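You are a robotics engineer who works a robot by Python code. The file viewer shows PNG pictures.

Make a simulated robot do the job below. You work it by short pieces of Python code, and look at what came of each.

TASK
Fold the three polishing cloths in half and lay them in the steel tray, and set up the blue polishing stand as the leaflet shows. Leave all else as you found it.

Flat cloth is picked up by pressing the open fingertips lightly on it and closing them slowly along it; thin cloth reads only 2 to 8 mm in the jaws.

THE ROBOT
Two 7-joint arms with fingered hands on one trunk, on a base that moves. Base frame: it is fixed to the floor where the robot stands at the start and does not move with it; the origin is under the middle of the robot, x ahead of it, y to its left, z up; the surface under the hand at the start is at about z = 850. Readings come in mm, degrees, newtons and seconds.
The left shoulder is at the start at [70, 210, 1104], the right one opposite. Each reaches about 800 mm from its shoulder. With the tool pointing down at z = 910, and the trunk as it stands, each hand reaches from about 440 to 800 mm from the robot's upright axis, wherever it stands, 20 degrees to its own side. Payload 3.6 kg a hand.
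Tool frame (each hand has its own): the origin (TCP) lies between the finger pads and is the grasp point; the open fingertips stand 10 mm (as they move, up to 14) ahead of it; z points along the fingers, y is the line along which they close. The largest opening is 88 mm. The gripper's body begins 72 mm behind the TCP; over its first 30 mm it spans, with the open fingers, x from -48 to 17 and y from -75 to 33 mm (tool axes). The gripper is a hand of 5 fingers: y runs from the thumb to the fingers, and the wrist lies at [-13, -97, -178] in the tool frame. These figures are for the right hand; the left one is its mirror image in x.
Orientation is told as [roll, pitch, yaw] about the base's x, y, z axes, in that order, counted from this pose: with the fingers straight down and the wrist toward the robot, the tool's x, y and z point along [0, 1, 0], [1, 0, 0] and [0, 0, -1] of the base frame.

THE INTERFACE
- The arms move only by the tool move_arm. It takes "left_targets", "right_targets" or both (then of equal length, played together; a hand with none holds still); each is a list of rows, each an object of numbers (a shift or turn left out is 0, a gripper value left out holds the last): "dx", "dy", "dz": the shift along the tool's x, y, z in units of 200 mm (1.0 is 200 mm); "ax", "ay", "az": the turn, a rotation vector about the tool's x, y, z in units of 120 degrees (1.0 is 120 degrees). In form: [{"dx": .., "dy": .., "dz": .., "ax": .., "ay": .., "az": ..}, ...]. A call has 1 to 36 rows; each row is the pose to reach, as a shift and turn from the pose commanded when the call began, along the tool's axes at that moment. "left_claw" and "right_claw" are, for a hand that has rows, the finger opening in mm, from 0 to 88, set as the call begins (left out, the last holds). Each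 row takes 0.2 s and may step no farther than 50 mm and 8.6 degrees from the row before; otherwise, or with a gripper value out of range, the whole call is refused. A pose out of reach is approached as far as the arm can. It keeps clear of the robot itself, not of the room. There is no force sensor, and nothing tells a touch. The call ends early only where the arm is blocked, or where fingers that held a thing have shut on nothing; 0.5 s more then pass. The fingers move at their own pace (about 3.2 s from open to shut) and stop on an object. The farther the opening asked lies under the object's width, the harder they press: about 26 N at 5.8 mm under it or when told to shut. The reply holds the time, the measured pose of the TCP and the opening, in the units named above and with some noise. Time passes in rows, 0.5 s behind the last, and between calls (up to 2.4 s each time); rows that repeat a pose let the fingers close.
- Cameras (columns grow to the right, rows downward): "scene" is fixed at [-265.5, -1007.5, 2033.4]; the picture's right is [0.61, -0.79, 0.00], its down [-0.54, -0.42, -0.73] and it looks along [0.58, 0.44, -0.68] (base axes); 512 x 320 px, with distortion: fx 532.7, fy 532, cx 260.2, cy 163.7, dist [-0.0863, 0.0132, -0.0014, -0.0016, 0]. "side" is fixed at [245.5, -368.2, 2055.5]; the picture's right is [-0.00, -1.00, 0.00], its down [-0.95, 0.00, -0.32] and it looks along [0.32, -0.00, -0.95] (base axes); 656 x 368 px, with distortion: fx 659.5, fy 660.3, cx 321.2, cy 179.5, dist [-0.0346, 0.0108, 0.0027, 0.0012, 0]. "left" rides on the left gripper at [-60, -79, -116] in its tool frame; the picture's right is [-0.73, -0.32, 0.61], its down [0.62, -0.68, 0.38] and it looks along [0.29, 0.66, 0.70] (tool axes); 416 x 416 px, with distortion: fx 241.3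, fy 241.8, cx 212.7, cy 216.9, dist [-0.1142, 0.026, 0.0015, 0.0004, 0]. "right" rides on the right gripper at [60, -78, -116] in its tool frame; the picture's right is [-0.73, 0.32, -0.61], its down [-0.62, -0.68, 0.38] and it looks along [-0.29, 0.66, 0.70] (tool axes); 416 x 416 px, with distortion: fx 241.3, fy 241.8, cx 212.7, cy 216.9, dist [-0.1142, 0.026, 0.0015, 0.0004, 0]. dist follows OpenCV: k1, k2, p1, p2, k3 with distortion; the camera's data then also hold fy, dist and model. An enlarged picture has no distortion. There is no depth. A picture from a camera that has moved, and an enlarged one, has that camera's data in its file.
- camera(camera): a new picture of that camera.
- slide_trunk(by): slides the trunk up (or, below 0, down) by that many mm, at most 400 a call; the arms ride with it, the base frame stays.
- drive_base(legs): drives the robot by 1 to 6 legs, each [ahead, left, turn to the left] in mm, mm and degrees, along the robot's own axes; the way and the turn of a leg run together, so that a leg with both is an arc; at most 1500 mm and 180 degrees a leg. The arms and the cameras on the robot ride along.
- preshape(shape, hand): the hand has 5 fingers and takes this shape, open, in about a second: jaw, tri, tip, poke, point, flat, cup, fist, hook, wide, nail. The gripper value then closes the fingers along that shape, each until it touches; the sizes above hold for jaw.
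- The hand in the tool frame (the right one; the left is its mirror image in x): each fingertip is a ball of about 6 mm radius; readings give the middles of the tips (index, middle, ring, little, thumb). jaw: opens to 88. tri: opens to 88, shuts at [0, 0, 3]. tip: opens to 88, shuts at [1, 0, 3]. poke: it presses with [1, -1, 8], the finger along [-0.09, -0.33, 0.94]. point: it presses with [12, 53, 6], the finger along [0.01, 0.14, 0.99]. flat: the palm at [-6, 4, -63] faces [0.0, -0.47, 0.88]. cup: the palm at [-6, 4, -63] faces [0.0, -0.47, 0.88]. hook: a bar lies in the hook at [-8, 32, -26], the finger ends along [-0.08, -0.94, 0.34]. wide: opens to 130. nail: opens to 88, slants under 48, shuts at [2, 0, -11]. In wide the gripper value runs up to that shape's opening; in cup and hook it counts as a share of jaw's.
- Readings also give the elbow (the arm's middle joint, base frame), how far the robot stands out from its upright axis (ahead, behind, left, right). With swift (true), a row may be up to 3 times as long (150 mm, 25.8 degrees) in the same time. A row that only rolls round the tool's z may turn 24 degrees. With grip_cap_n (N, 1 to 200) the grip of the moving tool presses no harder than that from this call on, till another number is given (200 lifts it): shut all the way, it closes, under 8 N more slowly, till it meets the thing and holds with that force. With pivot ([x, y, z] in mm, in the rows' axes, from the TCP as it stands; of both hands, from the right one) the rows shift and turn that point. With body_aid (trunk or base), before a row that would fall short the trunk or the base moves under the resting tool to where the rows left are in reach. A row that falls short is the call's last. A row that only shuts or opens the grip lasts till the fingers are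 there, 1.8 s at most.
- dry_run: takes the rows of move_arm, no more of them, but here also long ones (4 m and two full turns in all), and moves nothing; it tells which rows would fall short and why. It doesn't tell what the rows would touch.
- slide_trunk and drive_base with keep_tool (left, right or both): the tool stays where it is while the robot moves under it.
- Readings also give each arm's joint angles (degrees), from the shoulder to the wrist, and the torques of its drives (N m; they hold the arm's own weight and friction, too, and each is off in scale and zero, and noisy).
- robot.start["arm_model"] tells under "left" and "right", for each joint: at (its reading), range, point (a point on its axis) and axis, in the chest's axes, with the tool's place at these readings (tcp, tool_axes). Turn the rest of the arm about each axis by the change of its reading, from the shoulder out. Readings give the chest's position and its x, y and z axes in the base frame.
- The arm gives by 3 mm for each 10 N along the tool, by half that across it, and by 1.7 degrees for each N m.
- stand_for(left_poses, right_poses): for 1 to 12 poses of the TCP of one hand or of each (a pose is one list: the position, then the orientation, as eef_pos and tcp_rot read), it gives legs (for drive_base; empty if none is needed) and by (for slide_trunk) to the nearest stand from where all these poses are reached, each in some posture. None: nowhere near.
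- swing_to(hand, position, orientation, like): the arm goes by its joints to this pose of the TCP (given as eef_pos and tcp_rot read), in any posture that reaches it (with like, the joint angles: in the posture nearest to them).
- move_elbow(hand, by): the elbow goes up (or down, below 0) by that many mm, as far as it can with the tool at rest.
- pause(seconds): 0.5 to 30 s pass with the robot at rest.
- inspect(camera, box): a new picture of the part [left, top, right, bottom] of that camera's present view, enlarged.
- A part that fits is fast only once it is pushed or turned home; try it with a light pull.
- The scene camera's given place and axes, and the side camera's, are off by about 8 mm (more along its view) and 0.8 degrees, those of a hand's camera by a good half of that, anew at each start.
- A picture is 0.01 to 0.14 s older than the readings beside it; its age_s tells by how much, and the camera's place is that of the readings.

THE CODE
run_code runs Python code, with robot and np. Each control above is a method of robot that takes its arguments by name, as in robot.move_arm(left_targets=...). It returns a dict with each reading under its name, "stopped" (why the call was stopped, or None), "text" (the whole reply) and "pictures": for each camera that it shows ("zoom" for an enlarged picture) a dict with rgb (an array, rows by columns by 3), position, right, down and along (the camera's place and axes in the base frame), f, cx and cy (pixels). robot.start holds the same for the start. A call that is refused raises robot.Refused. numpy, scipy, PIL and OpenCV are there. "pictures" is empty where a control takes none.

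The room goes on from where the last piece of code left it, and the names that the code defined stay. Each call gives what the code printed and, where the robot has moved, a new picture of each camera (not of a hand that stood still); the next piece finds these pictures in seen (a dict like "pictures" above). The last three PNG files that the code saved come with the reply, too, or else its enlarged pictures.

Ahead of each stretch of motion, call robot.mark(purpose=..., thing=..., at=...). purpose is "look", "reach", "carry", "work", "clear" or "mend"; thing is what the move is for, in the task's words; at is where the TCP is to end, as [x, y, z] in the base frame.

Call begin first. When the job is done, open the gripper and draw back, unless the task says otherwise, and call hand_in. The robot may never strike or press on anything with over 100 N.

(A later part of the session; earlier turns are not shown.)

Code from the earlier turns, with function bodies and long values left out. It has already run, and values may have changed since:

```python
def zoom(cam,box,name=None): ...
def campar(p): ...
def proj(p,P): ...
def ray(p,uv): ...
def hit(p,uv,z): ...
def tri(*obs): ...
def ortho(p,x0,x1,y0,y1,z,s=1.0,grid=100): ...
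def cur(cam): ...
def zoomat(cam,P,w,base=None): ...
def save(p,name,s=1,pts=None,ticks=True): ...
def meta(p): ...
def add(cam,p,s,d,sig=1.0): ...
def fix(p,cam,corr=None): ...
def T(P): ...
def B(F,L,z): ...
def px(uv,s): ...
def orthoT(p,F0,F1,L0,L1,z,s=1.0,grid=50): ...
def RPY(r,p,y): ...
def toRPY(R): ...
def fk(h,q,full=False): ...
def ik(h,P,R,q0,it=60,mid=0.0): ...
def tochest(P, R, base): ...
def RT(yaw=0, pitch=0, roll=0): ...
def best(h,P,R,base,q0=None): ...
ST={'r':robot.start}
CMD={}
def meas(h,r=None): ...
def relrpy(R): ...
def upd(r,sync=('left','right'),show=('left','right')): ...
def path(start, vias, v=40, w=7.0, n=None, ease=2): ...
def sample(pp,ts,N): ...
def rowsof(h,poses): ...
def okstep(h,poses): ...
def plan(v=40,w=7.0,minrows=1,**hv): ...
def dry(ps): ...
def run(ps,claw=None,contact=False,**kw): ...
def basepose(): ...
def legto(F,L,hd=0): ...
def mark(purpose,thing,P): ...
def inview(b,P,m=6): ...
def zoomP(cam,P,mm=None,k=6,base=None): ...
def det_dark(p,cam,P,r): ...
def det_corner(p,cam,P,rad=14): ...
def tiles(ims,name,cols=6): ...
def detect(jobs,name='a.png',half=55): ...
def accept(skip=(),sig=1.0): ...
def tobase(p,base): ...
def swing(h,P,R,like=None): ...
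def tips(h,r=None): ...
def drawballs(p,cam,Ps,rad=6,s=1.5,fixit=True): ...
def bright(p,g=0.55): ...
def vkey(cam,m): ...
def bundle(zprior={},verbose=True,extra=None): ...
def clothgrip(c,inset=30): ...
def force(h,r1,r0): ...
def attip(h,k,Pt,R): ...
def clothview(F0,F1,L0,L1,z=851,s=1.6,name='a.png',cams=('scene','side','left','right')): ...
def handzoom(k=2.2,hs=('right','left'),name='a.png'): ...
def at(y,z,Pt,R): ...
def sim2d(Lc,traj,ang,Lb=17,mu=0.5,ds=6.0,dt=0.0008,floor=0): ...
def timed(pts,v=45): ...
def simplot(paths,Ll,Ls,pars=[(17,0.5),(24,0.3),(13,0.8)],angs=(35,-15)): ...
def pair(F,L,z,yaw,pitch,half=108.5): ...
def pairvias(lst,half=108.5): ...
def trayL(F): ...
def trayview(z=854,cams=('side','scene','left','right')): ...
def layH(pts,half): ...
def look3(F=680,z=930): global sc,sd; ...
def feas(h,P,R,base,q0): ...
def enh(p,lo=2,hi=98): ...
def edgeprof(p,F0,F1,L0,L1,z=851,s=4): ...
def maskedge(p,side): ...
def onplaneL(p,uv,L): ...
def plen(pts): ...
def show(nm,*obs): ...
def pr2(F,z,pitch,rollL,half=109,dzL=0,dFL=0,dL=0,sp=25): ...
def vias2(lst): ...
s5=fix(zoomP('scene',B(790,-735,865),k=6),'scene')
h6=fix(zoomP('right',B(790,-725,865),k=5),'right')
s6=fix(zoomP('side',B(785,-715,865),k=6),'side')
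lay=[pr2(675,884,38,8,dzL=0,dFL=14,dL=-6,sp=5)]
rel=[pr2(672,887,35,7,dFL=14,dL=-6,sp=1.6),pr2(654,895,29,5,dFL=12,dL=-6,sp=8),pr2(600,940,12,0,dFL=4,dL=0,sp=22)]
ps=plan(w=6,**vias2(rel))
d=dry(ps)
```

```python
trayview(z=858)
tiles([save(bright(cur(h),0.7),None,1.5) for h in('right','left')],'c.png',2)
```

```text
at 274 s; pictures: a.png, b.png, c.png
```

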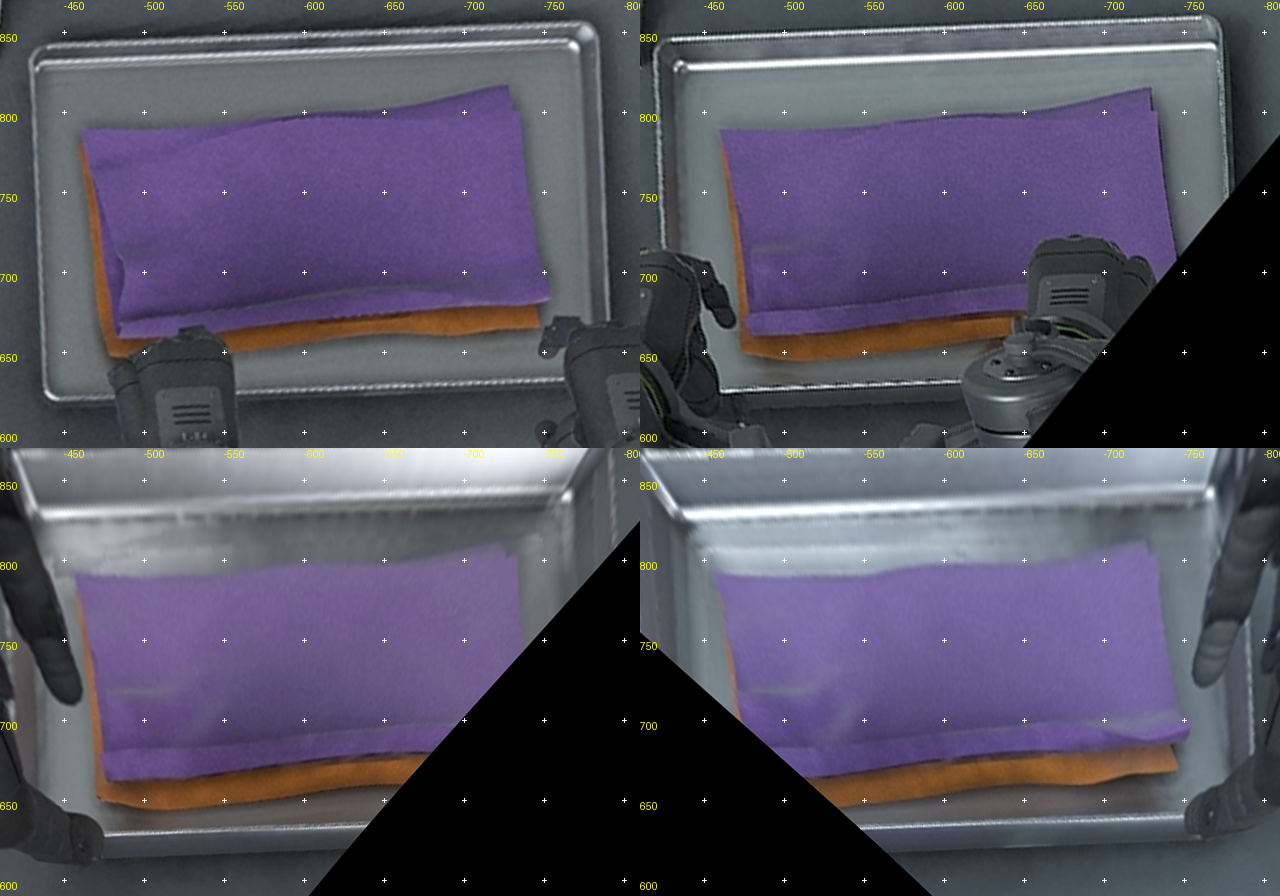

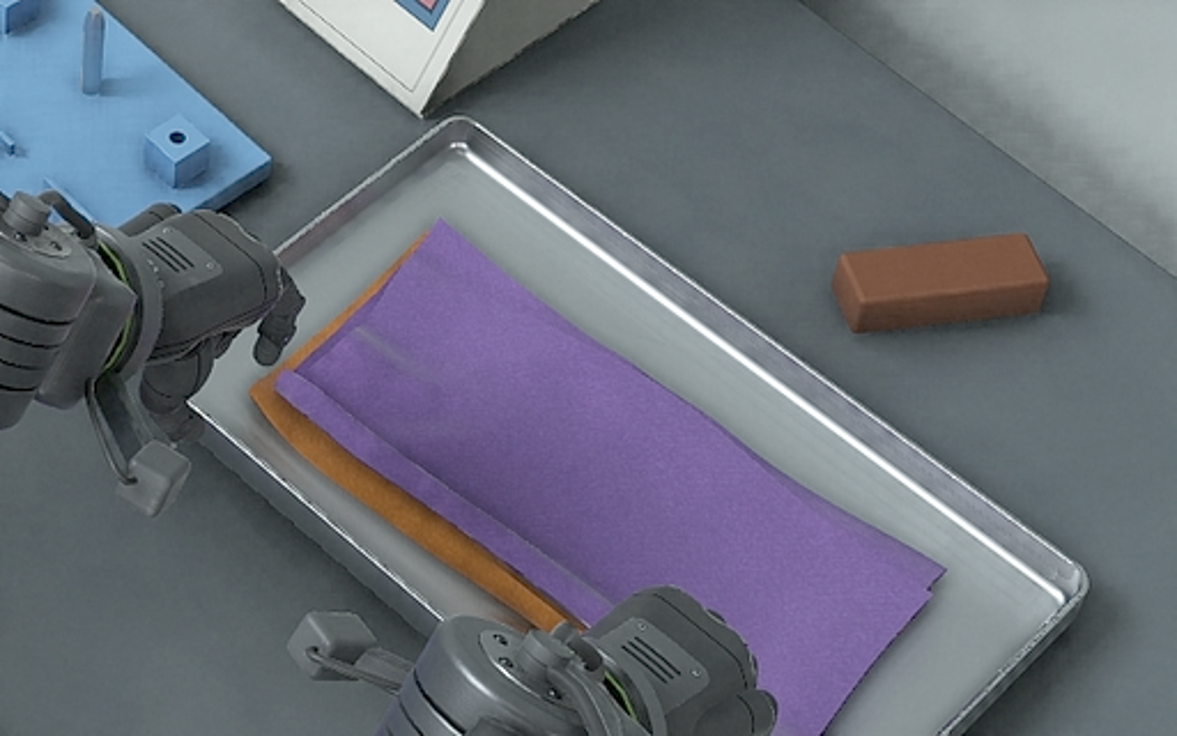

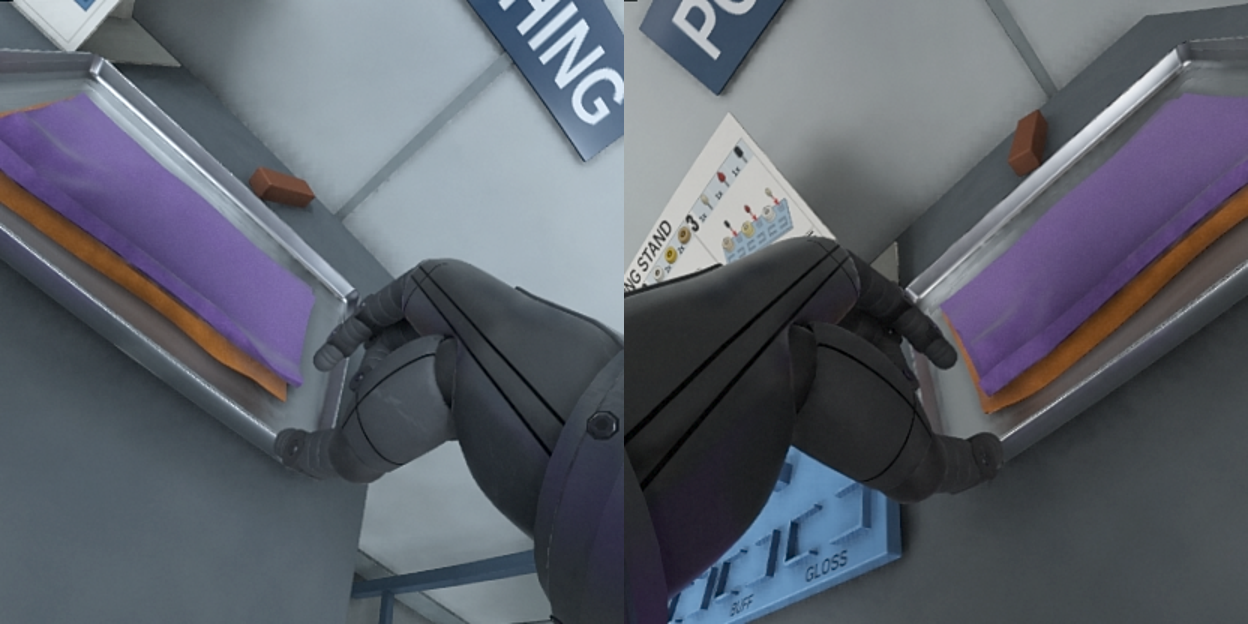

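```python
clothview(280,620,-310,30,z=851,s=1.7,cams=('scene','side'),name='b.png')
gL,gR,yw=clothgrip('b',25); print(gL,gR,yw)
for base in[(-110,-200,0,1184),(-125,-140,0,1184)]:
    for h,g in(('left',gL),('right',gR)):
        print(base,h,[feas(h,B(g[0]+4,g[1],z),RT(yw,pi),base,ST['r'][h+'_joint angles']) for z,pi in((856,0),(1035,12))])
```

```text
[456.3 -30.1 850.7] [ 439.9 -251.1  850.6] -4.246384649190961
(-110, -200, 0, 1184) left [([79.0, 44.0, -103.0, 99.0, 42.0, -53.0, 71.0], np.float64(0.0)), ([95.0, 52.0, -95.0, 115.0, 47.0, -65.0, 69.0], np.float64(0.0))]
(-110, -200, 0, 1184) right [([90.0, 21.0, -118.0, 96.0, 45.0, -62.0, 100.0], np.float64(0.0)), ([110.0, 27.0, -112.0, 111.0, 51.0, -74.0, 99.0], np.float64(0.0))]
(-125, -140, 0, 1184) left [([79.0, 34.0, -102.0, 93.0, 42.0, -57.0, 74.0], np.float64(0.0)), ([94.0, 41.0, -94.0, 109.0, 46.0, -69.0, 74.0], np.float64(0.0))]
(-125, -140, 0, 1184) right [([92.0, 30.0, -121.0, 97.0, 44.0, -56.0, 96.0], np.float64(0.0)), ([111.0, 36.0, -115.0, 113.0, 50.0, -68.0, 94.0], np.float64(0.0))]
at 274 s; pictures: b.png
```

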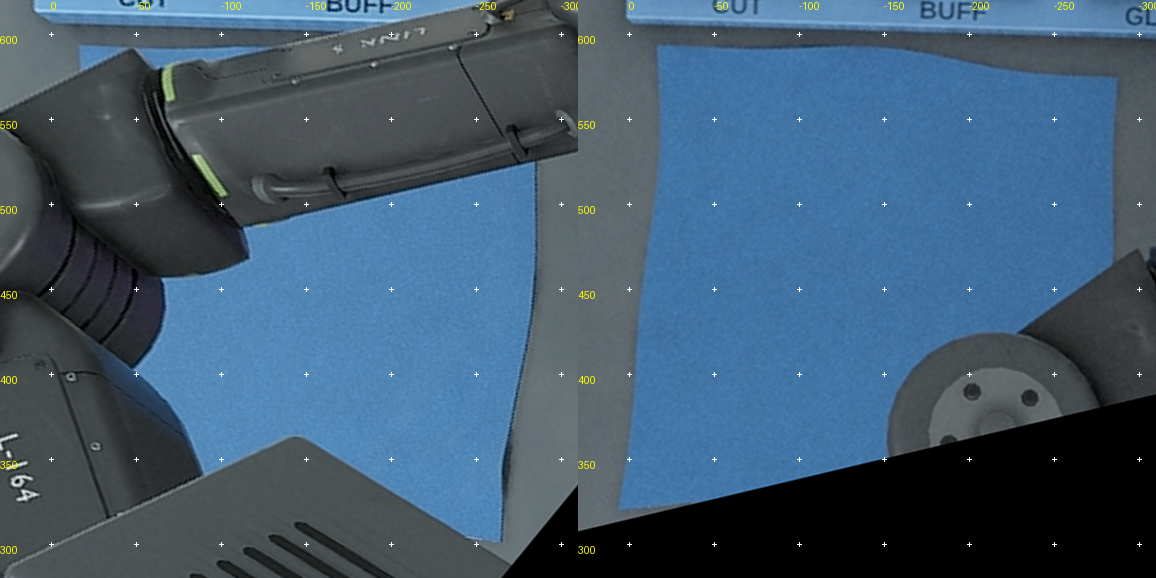

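```python
Rb0=RT(-4.2,0.3)
GL=B(461.8,-34,871); GR=B(445.2,-257,871)
mark('reach','blue polishing cloth',GR)
r=upd(robot.drive_base(legs=[legto(-112,-195,0.6)]))
ps=plan(left=[(GL+B(6,-10,26),Rb0,35),(GL,Rb0,16)],right=[(GR+B(8,-10,26),Rb0,35),(GR,Rb0,16)])
d=dry(ps)
if 'every row' in d['text']:
    r=run(ps,claw=41)
    print(r['left_fingertips'],r['right_fingertips'])
    clothview(280,620,-310,30,z=851,s=1.7,cams=('scene','side','left','right'),name='b.png')
```

```text
t 276.8 stopped None base [-110.5 -213.4] 0.8 chest 1184.5
  left [ 486.7 -127.4  939.9] ypr [ 3.  12.2 -0.1] open 35.1 q [84.0, 32.0, -98.0, 102.0, 32.0, -71.0, 87.0] elb [ 229.  139. 1150.] tq [10.23, -1.17, 8.42, 0.38, -0.72, 0.33, 0.02]
  right [ 493.7 -345.   940.7] ypr [ 2.8 12.1  0.1] open 33.6 q [101.0, 39.0, -120.0, 105.0, 36.0, -53.0, 92.0] elb [ 218. -591. 1217.] tq [13.48, -0.33, 5.8, -0.48, -0.45, 0.06, 0.0]
rows 6 ['every row is in reach']
  err left [ 0.6 -0.6 -0.3]
  err right [ 0.4 -0.3  0.2]
t 279.1 stopped None base [-110.5 -213.4] 0.8 chest 1185.0
  left [462.4 -34.6 870.7] ypr [-4.2  0.4  0.1] open 40.5 q [80.0, 45.0, -102.0, 100.0, 43.0, -54.0, 69.0] elb [ 185.  200. 1139.] tq [9.13, -0.91, 8.49, 1.02, -0.52, 0.32, 0.01]
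  right [ 445.6 -257.3  871.2] ypr [-4.3  0.3  0.2] open 40.0 q [93.0, 22.0, -118.0, 99.0, 46.0, -63.0, 102.0] elb [ 258. -510. 1185.] tq [14.38, 0.65, 5.63, 0.21, -0.47, -0.04, 0.04]
  >> ["left joints allow a turn about the tool's z of: [30.0, -100.0]", "right joints allow a turn about the tool's z of: [80.0, -50.0]"]
[[0.5, 26.1, 2.3], [7.8, -2.8, -40.7], [21.2, -6.1, -47.0], [29.8, -6.8, -51.9], [0.2, -27.5, 3.4]] [[0.1, 25.8, 3.7], [-6.7, -3.2, -40.2], [-20.8, -4.7, -46.8], [-31.0, -7.4, -52.3], [0.1, -27.0, 1.6]]
at 279 s; pictures: scene, right, left, side, b.png
```

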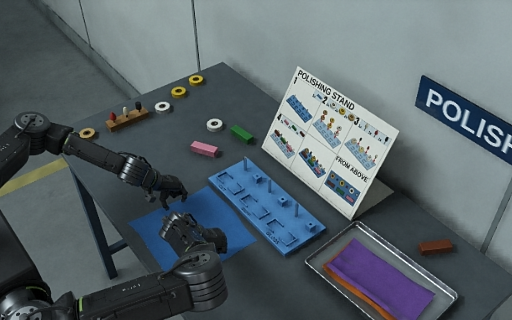

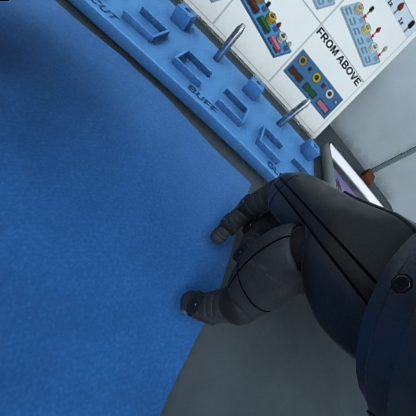

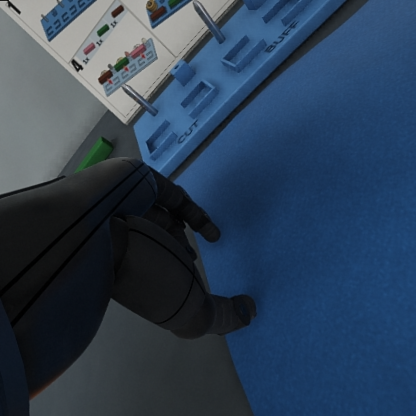

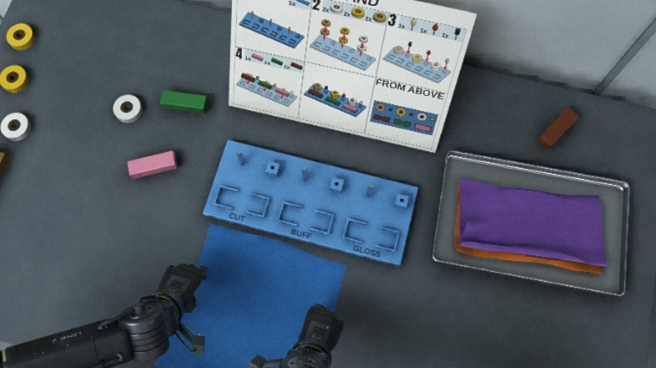

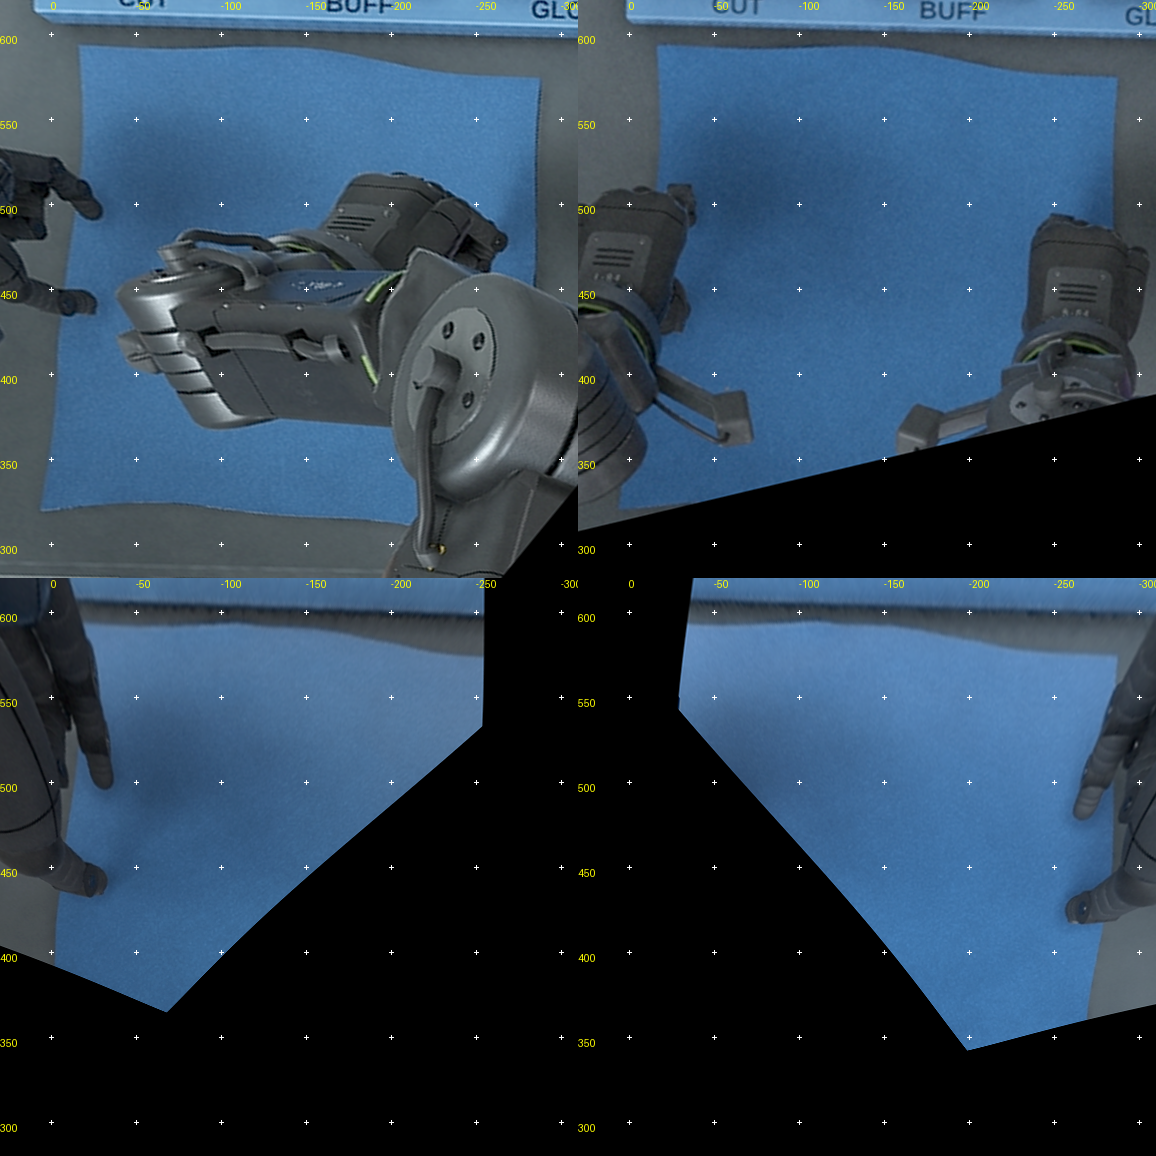

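```python
r0=ST['r']
PL=B(461.3,-34,854.9); PR=B(445.0,-257,855.7)
ps=plan(left=[(PL,Rb0,7)],right=[(PR,Rb0,7)])
r=run(ps,contact=True)
print(r['left_fingertips'],r['right_fingertips'])
ok=all(2.5<(meas(h)[0]-CMD[h][0])[2]<7 for h in('left','right'))
if ok:
    mark('work','blue polishing cloth',PR)
    ps={h:[CMD[h]]*2 for h in('left','right')}
    r=run(ps,claw=0,contact=True,grip_cap_n=15)
    print(r['left_fingertips'],r['right_fingertips'])
handzoom(k=3)
clothview(280,620,-310,30,z=851,s=1.7,cams=('scene','side','left','right'),name='b.png')
```

```text
err left [ 0.1 -0.6  4.3]
  err right [ 0.1 -0.4  4.6]
t 280.2 stopped None base [-110.5 -213.4] 0.8 chest 1185.3
  left [461.4 -34.6 859.2] ypr [-4.3  0.5 -0. ] open 41.0 q [78.0, 45.0, -102.0, 99.0, 41.0, -53.0, 70.0] elb [ 186.  198. 1132.] tq [7.24, -0.96, 4.45, 0.59, 0.27, 0.08, -0.04]
  right [ 445.1 -257.4  860.3] ypr [-4.2  0.2 -0.1] open 40.9 q [91.0, 22.0, -118.0, 97.0, 45.0, -63.0, 101.0] elb [ 259. -506. 1176.] tq [9.16, -0.08, 2.09, 0.37, 0.53, 0.0, -0.08]
  >> ["left joints allow a turn about the tool's z of: [30.0, -100.0]", "right joints allow a turn about the tool's z of: [80.0, -50.0]"]
[[0.4, 26.9, 3.0], [7.8, -2.8, -40.7], [21.2, -6.1, -47.0], [29.8, -6.8, -51.9], [0.2, -27.5, 3.4]] [[-0.5, 27.4, 3.3], [-6.7, -3.2, -40.2], [-20.8, -4.7, -46.8], [-31.0, -7.4, -52.3], [0.1, -27.0, 1.6]]
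  err left [-0.6 -1.1  3.3]
  err right [-0.8 -0.4  2.6]
t 282.5 stopped None base [-110.5 -213.4] 0.8 chest 1185.1
  left [460.7 -35.1 858.2] ypr [-4.3  0.4 -0.1] open 10.6 q [78.0, 45.0, -102.0, 99.0, 41.0, -53.0, 70.0] elb [ 186.  198. 1131.] tq [7.76, -0.08, 5.42, 0.24, 0.03, 0.14, 0.0]
  right [ 444.2 -257.4  858.3] ypr [-4.2 -0.  -0.1] open 9.7 q [91.0, 22.0, -118.0, 97.0, 45.0, -63.0, 101.0] elb [ 259. -505. 1175.] tq [12.58, 1.07, 3.46, -0.81, -0.29, -0.31, -0.04]
  >> ["left joints allow a turn about the tool's z of: [30.0, -100.0]", "right joints allow a turn about the tool's z of: [80.0, -50.0]"]
[[-4.3, 1.1, -0.1], [7.1, -2.6, -48.5], [20.7, -5.9, -53.7], [30.4, -6.1, -57.7], [-0.9, -10.3, 1.3]] [[2.9, 3.2, -0.6], [-6.7, -1.5, -48.8], [-21.1, -5.5, -53.8], [-29.7, -5.6, -57.6], [1.1, -3.5, -0.1]]
at 282 s; pictures: scene, right, left, side, a.png, b.png
```

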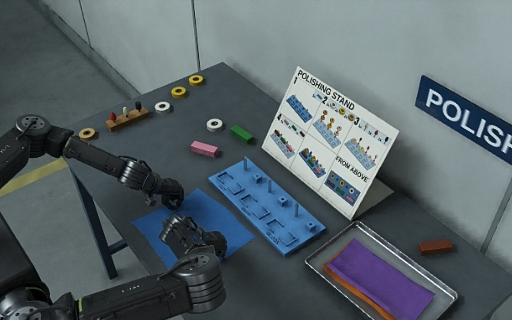

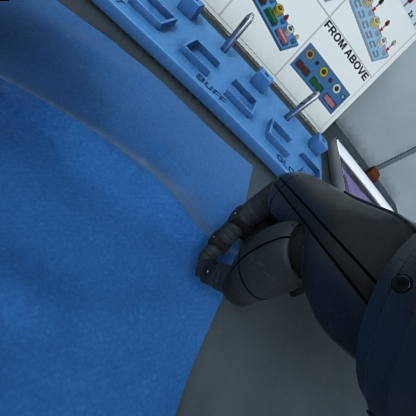

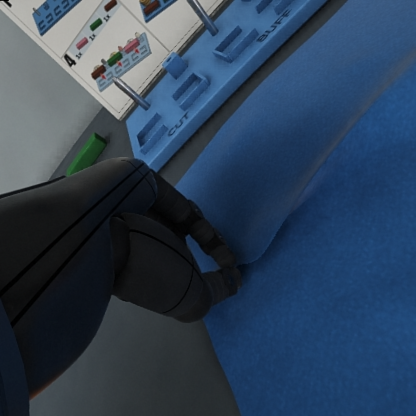

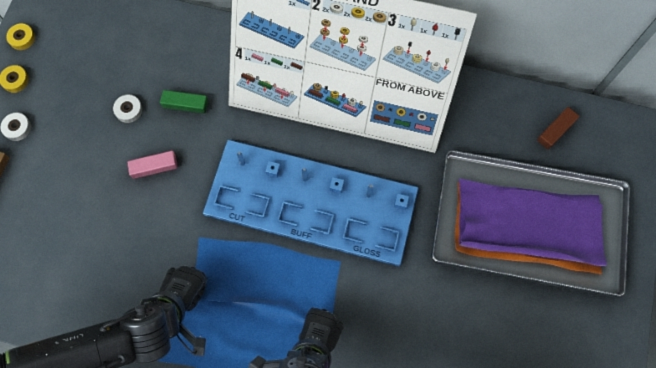

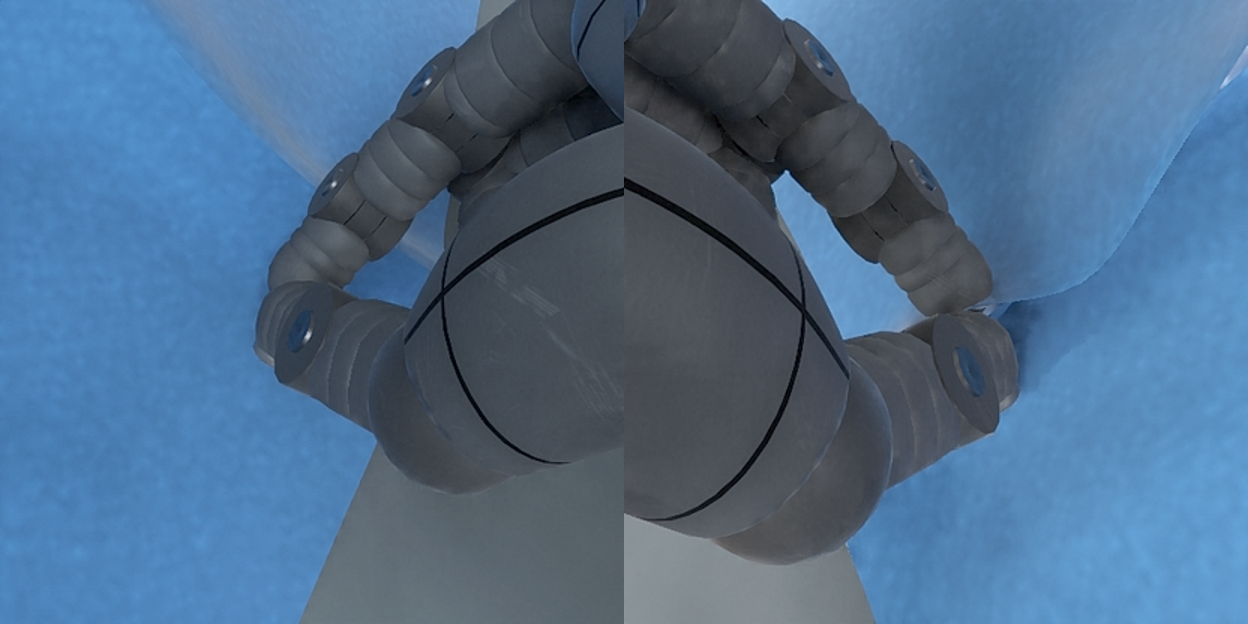

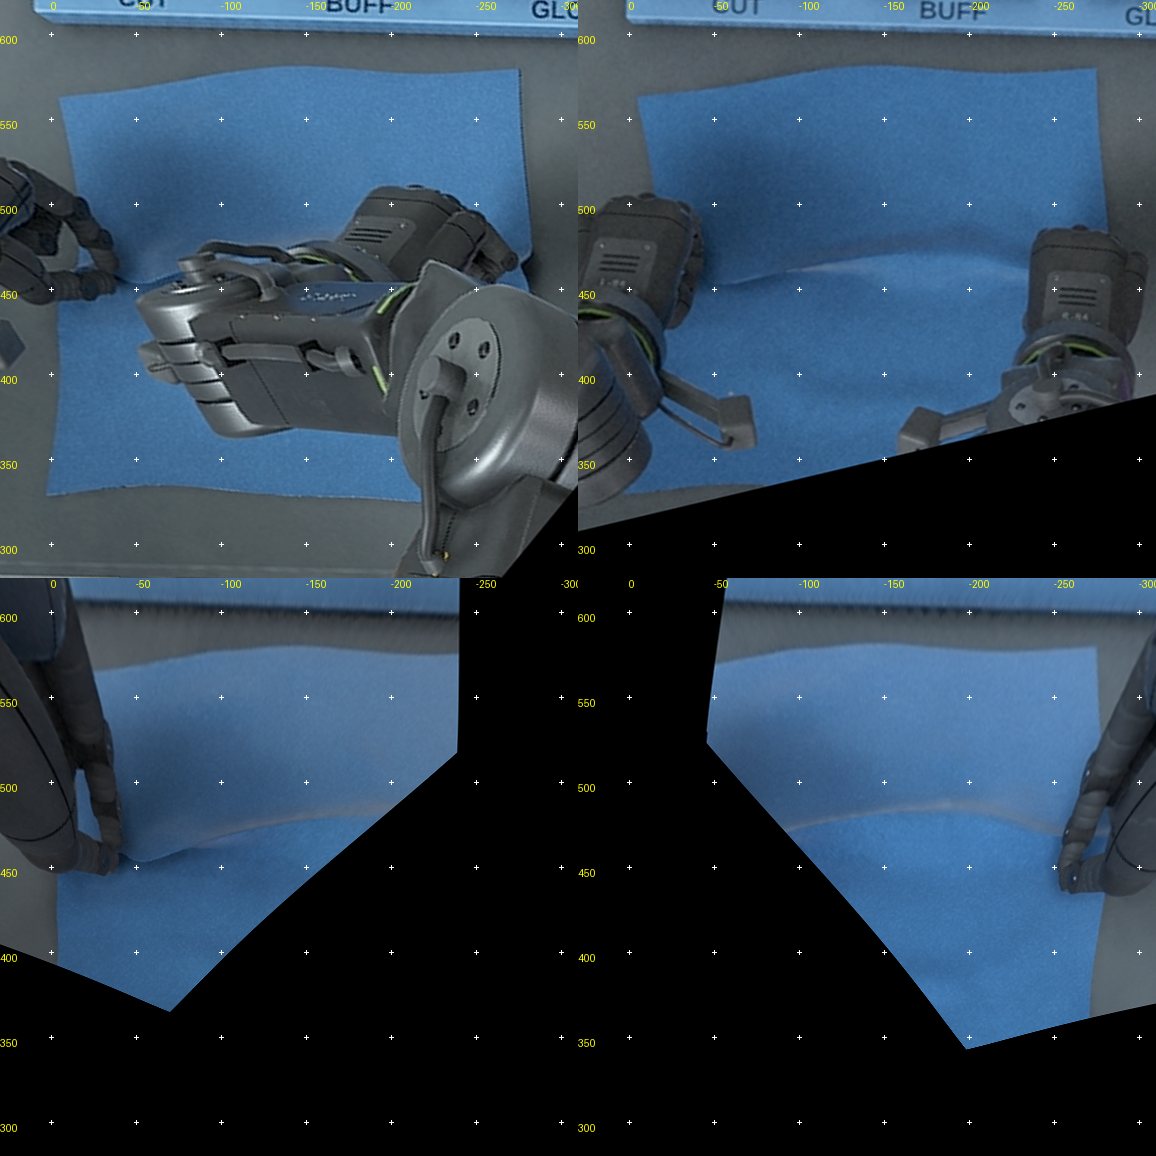

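```python
Rr=RT(0,0.3)
mark('mend','blue polishing cloth',B(461,-254,885))
r=run(plan(right=[(B(443,-257.4,886),Rb0,14)]))
r=run(plan(right=[(B(461,-254,886),Rr,7)]),claw=31,grip_cap_n=200)
print(r['right_fingertips'],r['left_opening'])
```

```text
err right [ 0.1 -0.5 -0.5]
t 284.2 stopped stopped in row 3 (right hand): the held thing left the tool; the commanded pose is now the measured one base [-110.5 -213.4] 0.8 chest 1187.6
  right [ 443.1 -257.9  885.5] ypr [-4.2 -0.  -0.2] open 0.0 q [94.0, 23.0, -118.0, 100.0, 48.0, -65.0, 100.0] elb [ 258. -512. 1194.] tq [14.72, 0.68, 5.67, 0.3, -0.52, -0.1, 0.1]
  >> ["right joints allow a turn about the tool's z of: [80.0, -50.0]", 'stopped in row 3 (right hand): the held thing left the tool; the commanded pose is now the measured one']
  err right [-0.4 -0.2  0.4]
t 285.6 stopped None base [-110.5 -213.4] 0.8 chest 1187.7
  right [ 460.6 -254.2  886.4] ypr [0.  0.1 0. ] open 31.6 q [94.0, 22.0, -117.0, 96.0, 49.0, -60.0, 94.0] elb [ 258. -510. 1193.] tq [14.18, -0.04, 5.51, -0.08, -0.5, 0.05, 0.02]
  >> ["right joints allow a turn about the tool's z of: [80.0, -40.0]"]
[[0.2, 22.1, 3.1], [-6.6, -3.0, -40.2], [-20.3, -6.5, -46.8], [-30.5, -5.6, -52.8], [-0.7, -22.0, 2.5]] 4.3
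at 286 s; pictures: scene, right, left, side
```

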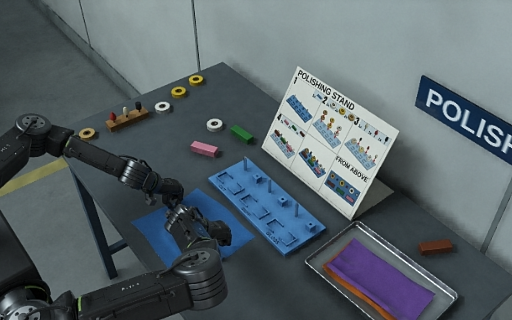

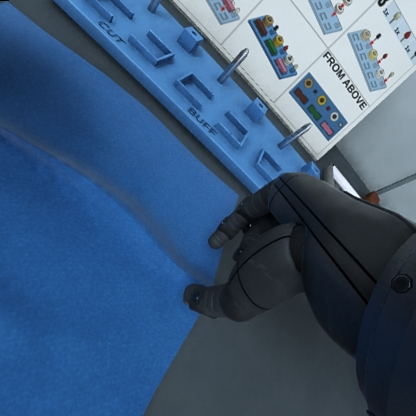

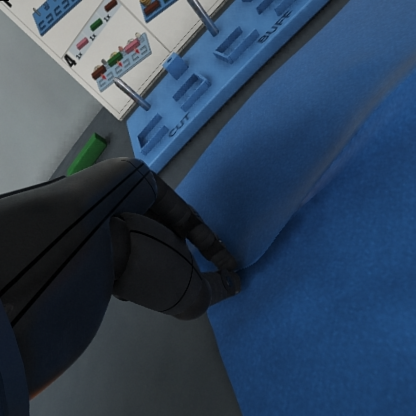

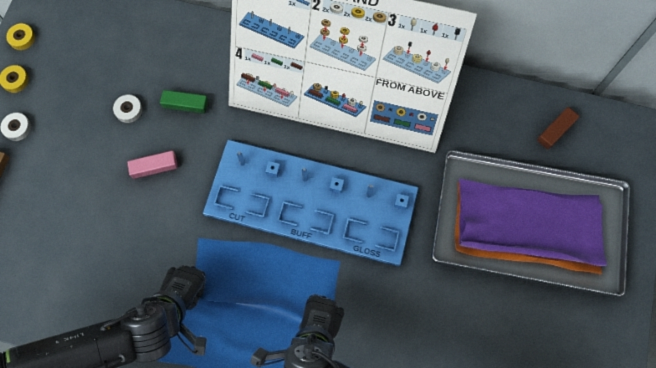

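```python
clothview(280,620,-310,30,z=851,s=1.7,cams=('scene','side','left','right'),name='b.png')
handzoom(k=2.2)
p=fix(zoomP('scene',B(455,-275,860),k=6),'scene'); save(bright(p,0.6),'c.png',2)
```

```text
at 286 s; pictures: b.png, a.png, c.png
```

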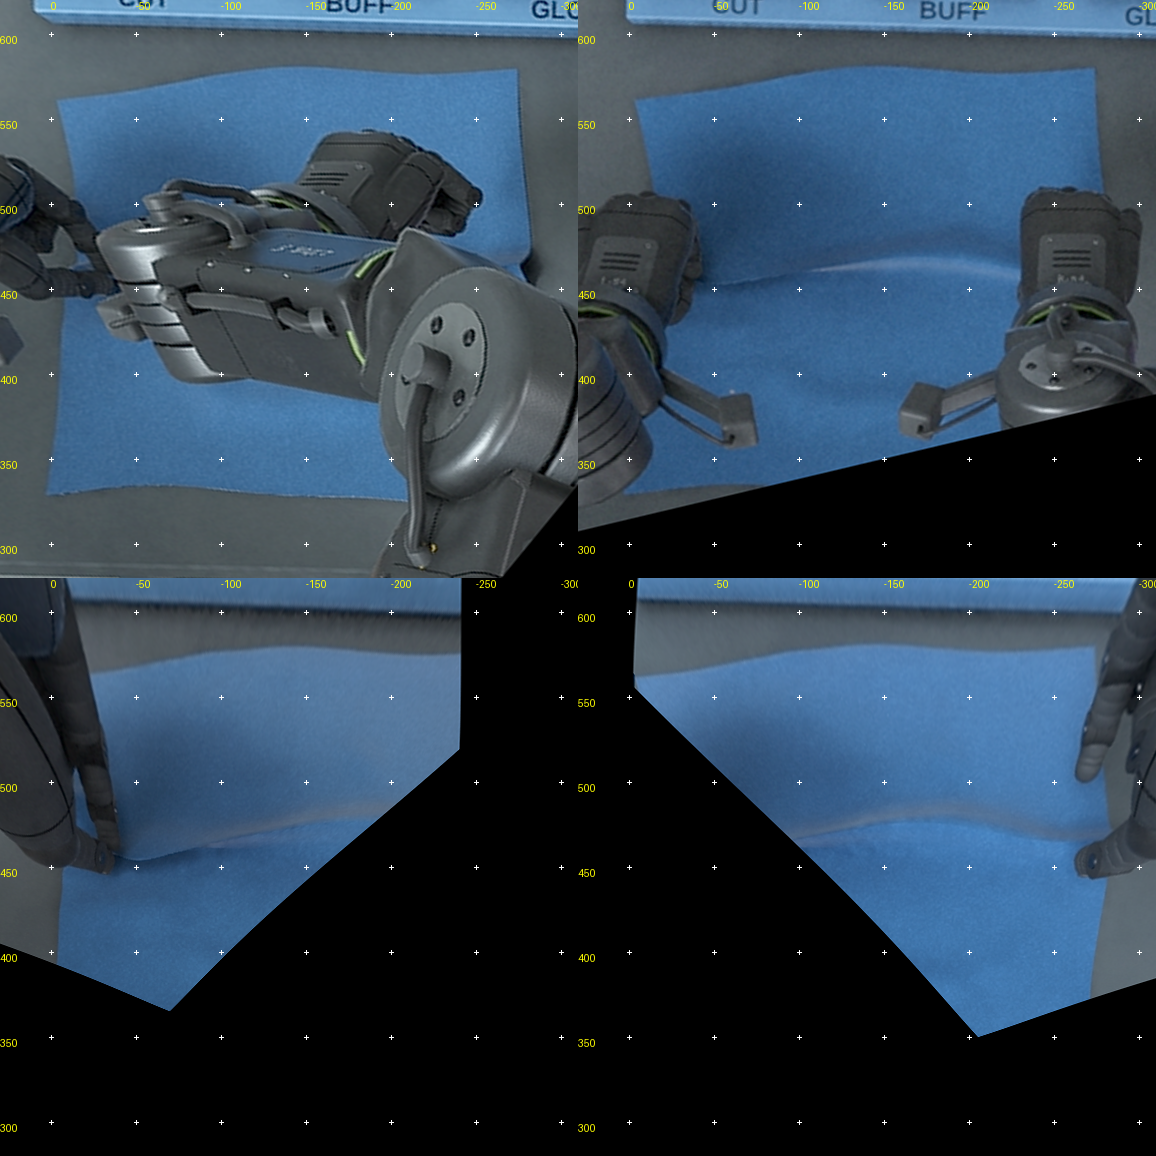

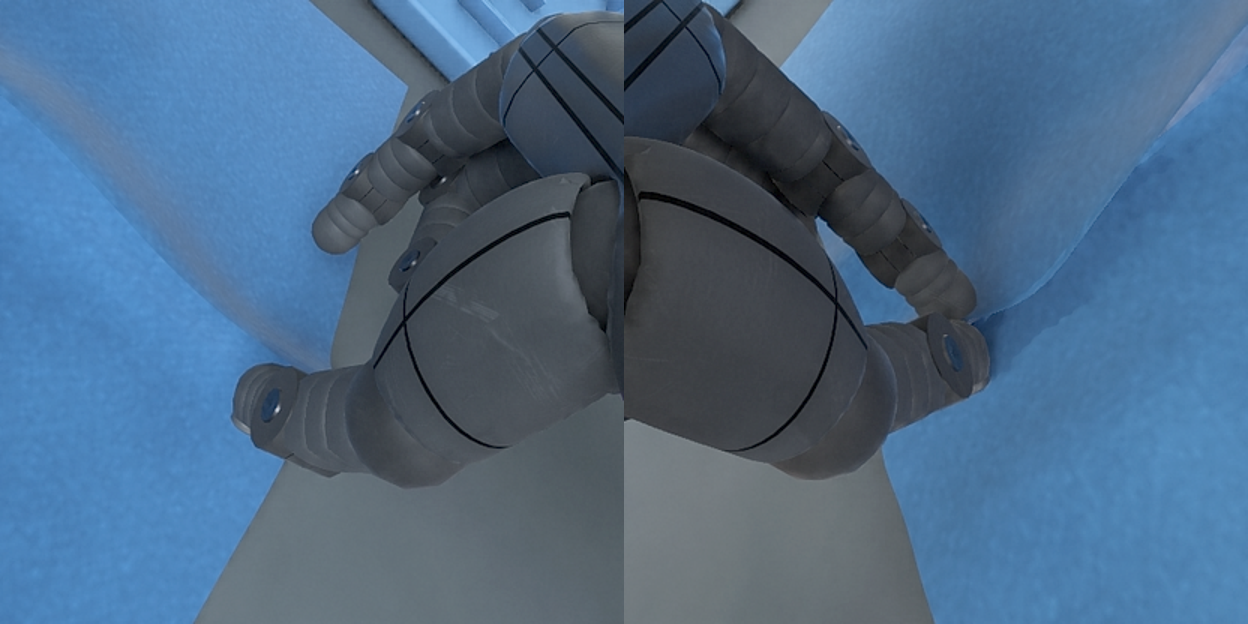

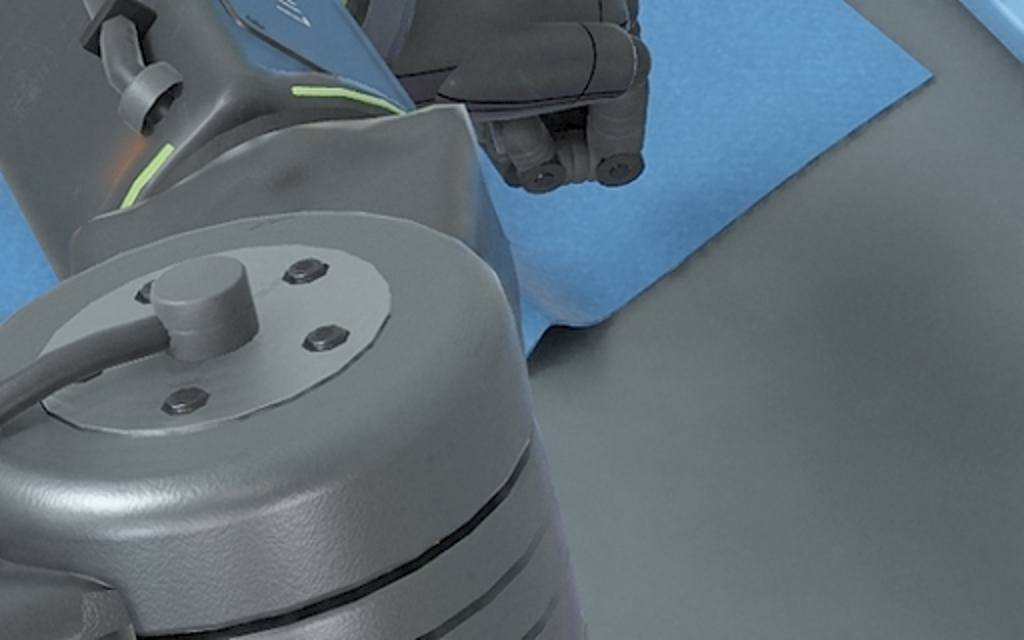

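```python
PR=B(456,-254.5,855.7)
mark('reach','blue polishing cloth',PR)
r=run(plan(right=[(B(456,-254.5,868),Rr,11),(PR,Rr,7)]),contact=True)
print(r['right_fingertips'])
im0=save(bright(zoomP('right',meas('right')[0],k=3),0.65),None,1.5)
mark('work','blue polishing cloth',PR)
r=run({'right':[CMD['right']]*2},claw=0,contact=True,grip_cap_n=15)
print(r['right_fingertips'],r['left_opening'],T(meas('left')[0]))
im1=save(bright(zoomP('right',meas('right')[0],k=3),0.65),None,1.5)
tiles([im0,im1],'a.png',2)
clothview(280,620,-310,30,z=851,s=1.7,cams=('scene','side','left','right'),name='b.png')
```

```text
err right [0.3 0.5 4.7]
t 286.9 stopped None base [-110.5 -213.4] 0.8 chest 1187.9
  right [ 456.3 -254.   860.4] ypr [0.  0.7 0.1] open 31.9 q [90.0, 22.0, -118.0, 95.0, 44.0, -59.0, 97.0] elb [ 259. -508. 1174.] tq [9.59, -0.33, 2.69, 0.32, 0.29, 0.1, -0.06]
  >> ["right joints allow a turn about the tool's z of: [80.0, -40.0]"]
[[0.2, 22.1, 3.1], [-6.6, -3.0, -40.2], [-20.3, -6.5, -46.8], [-31.2, -7.2, -51.8], [-0.7, -22.0, 2.5]]
  err right [-1.3  0.8  3.6]
t 289.0 stopped None base [-110.5 -213.4] 0.8 chest 1187.7
  right [ 454.7 -253.7  859.3] ypr [0.1 0.6 0.2] open 11.1 q [90.0, 22.0, -118.0, 95.0, 44.0, -59.0, 96.0] elb [ 259. -508. 1173.] tq [11.24, 0.88, 2.79, -0.81, -0.4, -0.12, 0.04]
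  >> ["right joints allow a turn about the tool's z of: [80.0, -40.0]"]
[[3.7, -0.1, 0.7], [-6.9, -2.7, -47.9], [-21.4, -6.5, -53.2], [-30.2, -7.0, -58.1], [-0.1, -11.1, 2.0]] 4.1 [460.4 -35.2 859.8]
at 289 s; pictures: scene, right, side, a.png, b.png
```

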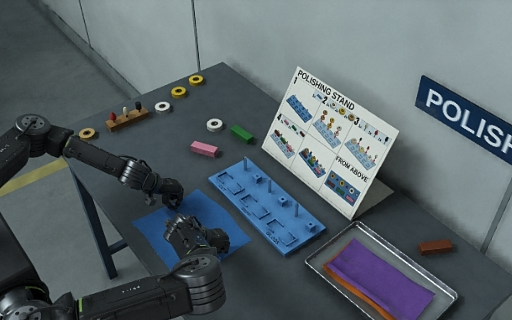

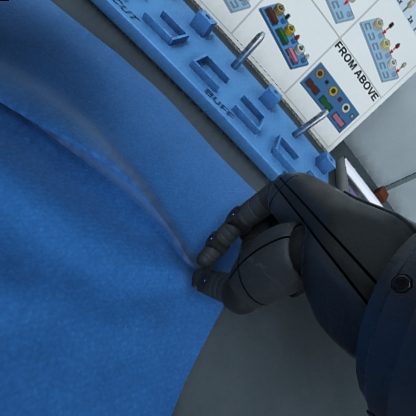

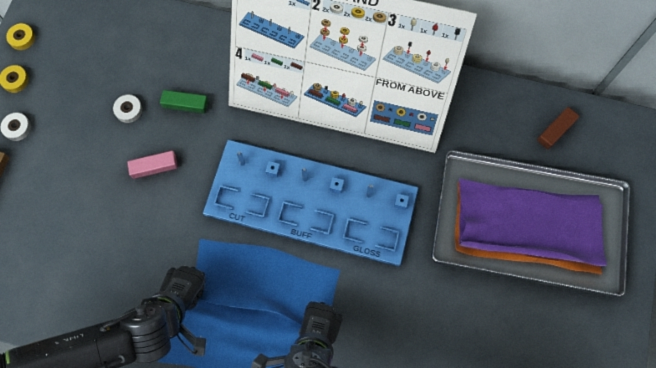

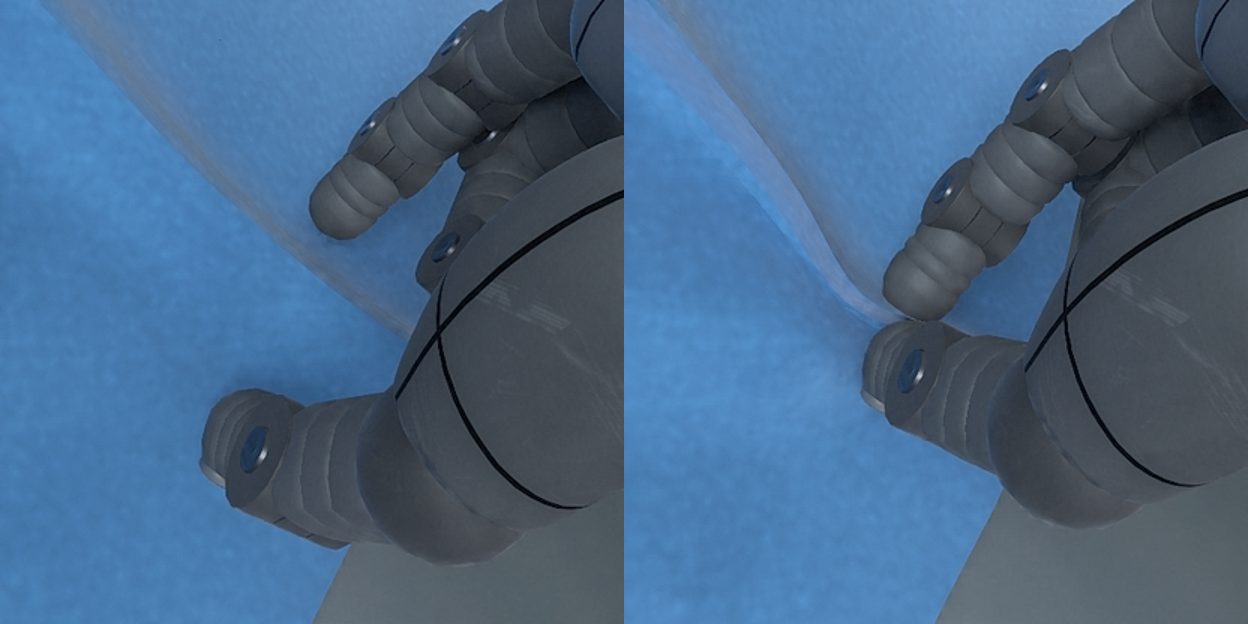

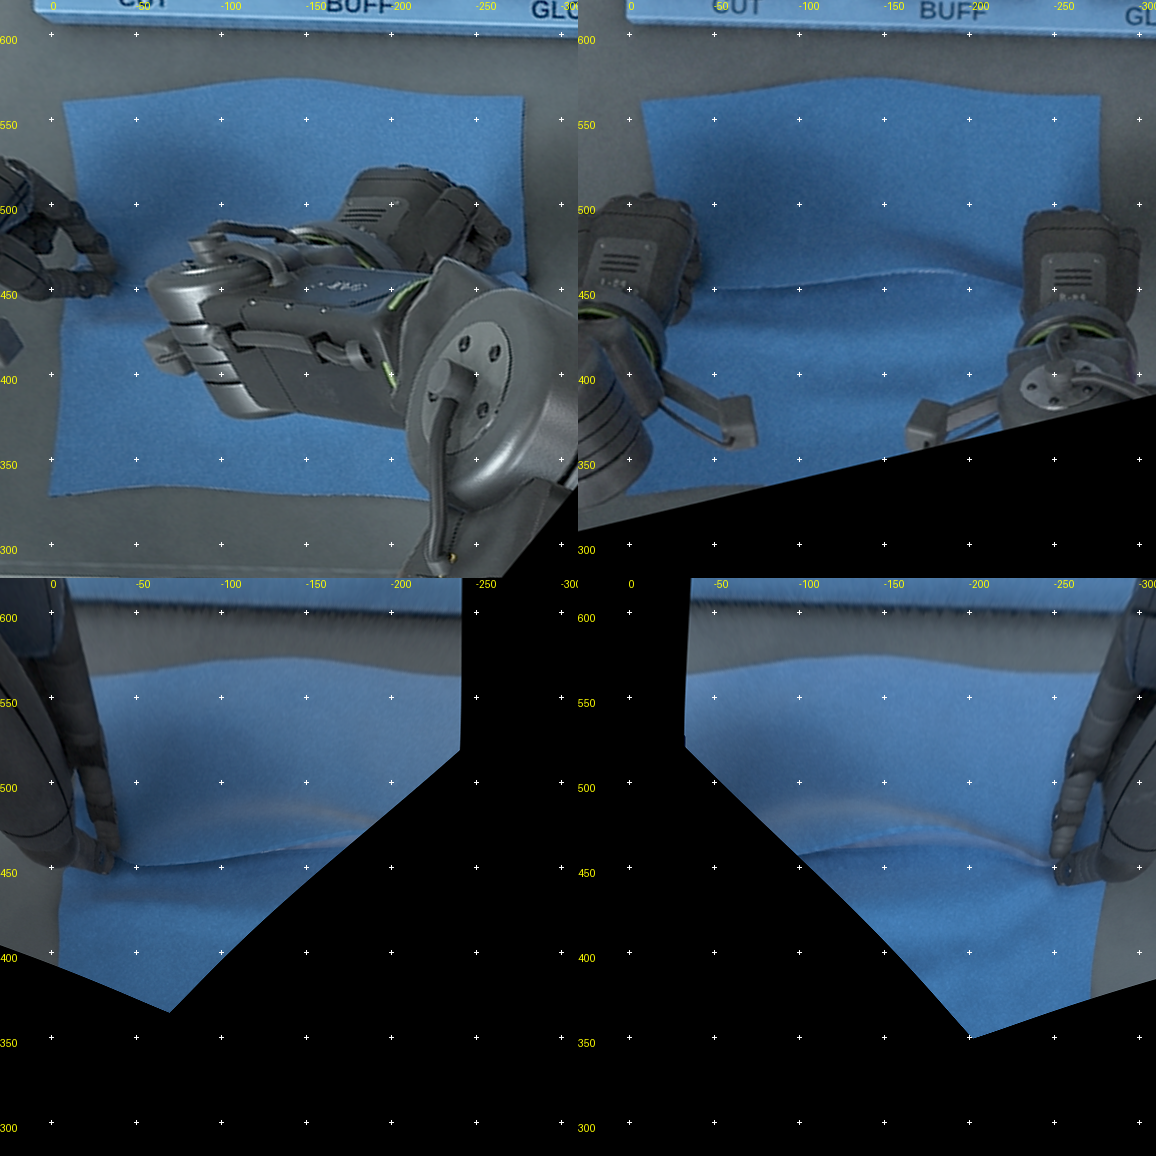

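```python
CMD['left']=meas('left')
half=106.5
mark('carry','blue polishing cloth',pair(470,-148,1035,0,12,half)['right'][0])
v=pairvias([(457.5,-144.5,880,-1.2,1,10),(458,-145,950,-0.8,5,18),(470,-148,1035,0,12,22)],half)
ps=plan(**v); d=dry(ps)
if 'every row' in d['text']:
    r=run(ps)
    print(r['left_fingertips'],r['right_fingertips'])
```

```text
rows 12 ['every row is in reach']
  err left [ 1.2  0.3 -0.8]
  err right [-0.2  0.4 -0.2]
t 292.1 stopped None base [-110.5 -213.4] 0.8 chest 1187.6
  left [ 471.2  -41.2 1034.2] ypr [-0.1 12.  -0. ] open 4.1 q [92.0, 49.0, -92.0, 113.0, 45.0, -69.0, 72.0] elb [ 175.  216. 1195.] tq [9.36, -1.96, 8.54, -0.05, -0.78, 0.46, 0.09]
  right [ 469.8 -254.1 1034.8] ypr [-0.  12.2  0. ] open 2.7 q [108.0, 27.0, -112.0, 107.0, 50.0, -69.0, 94.0] elb [ 239. -533. 1268.] tq [14.06, 0.47, 6.08, -0.78, -0.52, -0.07, 0.04]
  >> ["left joints allow a turn about the tool's z of: [120.0, -100.0]", "right joints allow a turn about the tool's z of: [90.0, -50.0]"]
[[-2.0, -1.4, 1.4], [7.0, -2.7, -49.5], [20.3, -4.8, -55.9], [30.7, -4.8, -58.6], [1.5, -9.5, 2.0]] [[2.3, 0.9, 2.3], [-7.4, -2.2, -49.2], [-20.6, -4.3, -55.1], [-30.2, -3.4, -58.9], [-3.9, -7.4, 0.7]]
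at 292 s; pictures: scene, right, left, side
```

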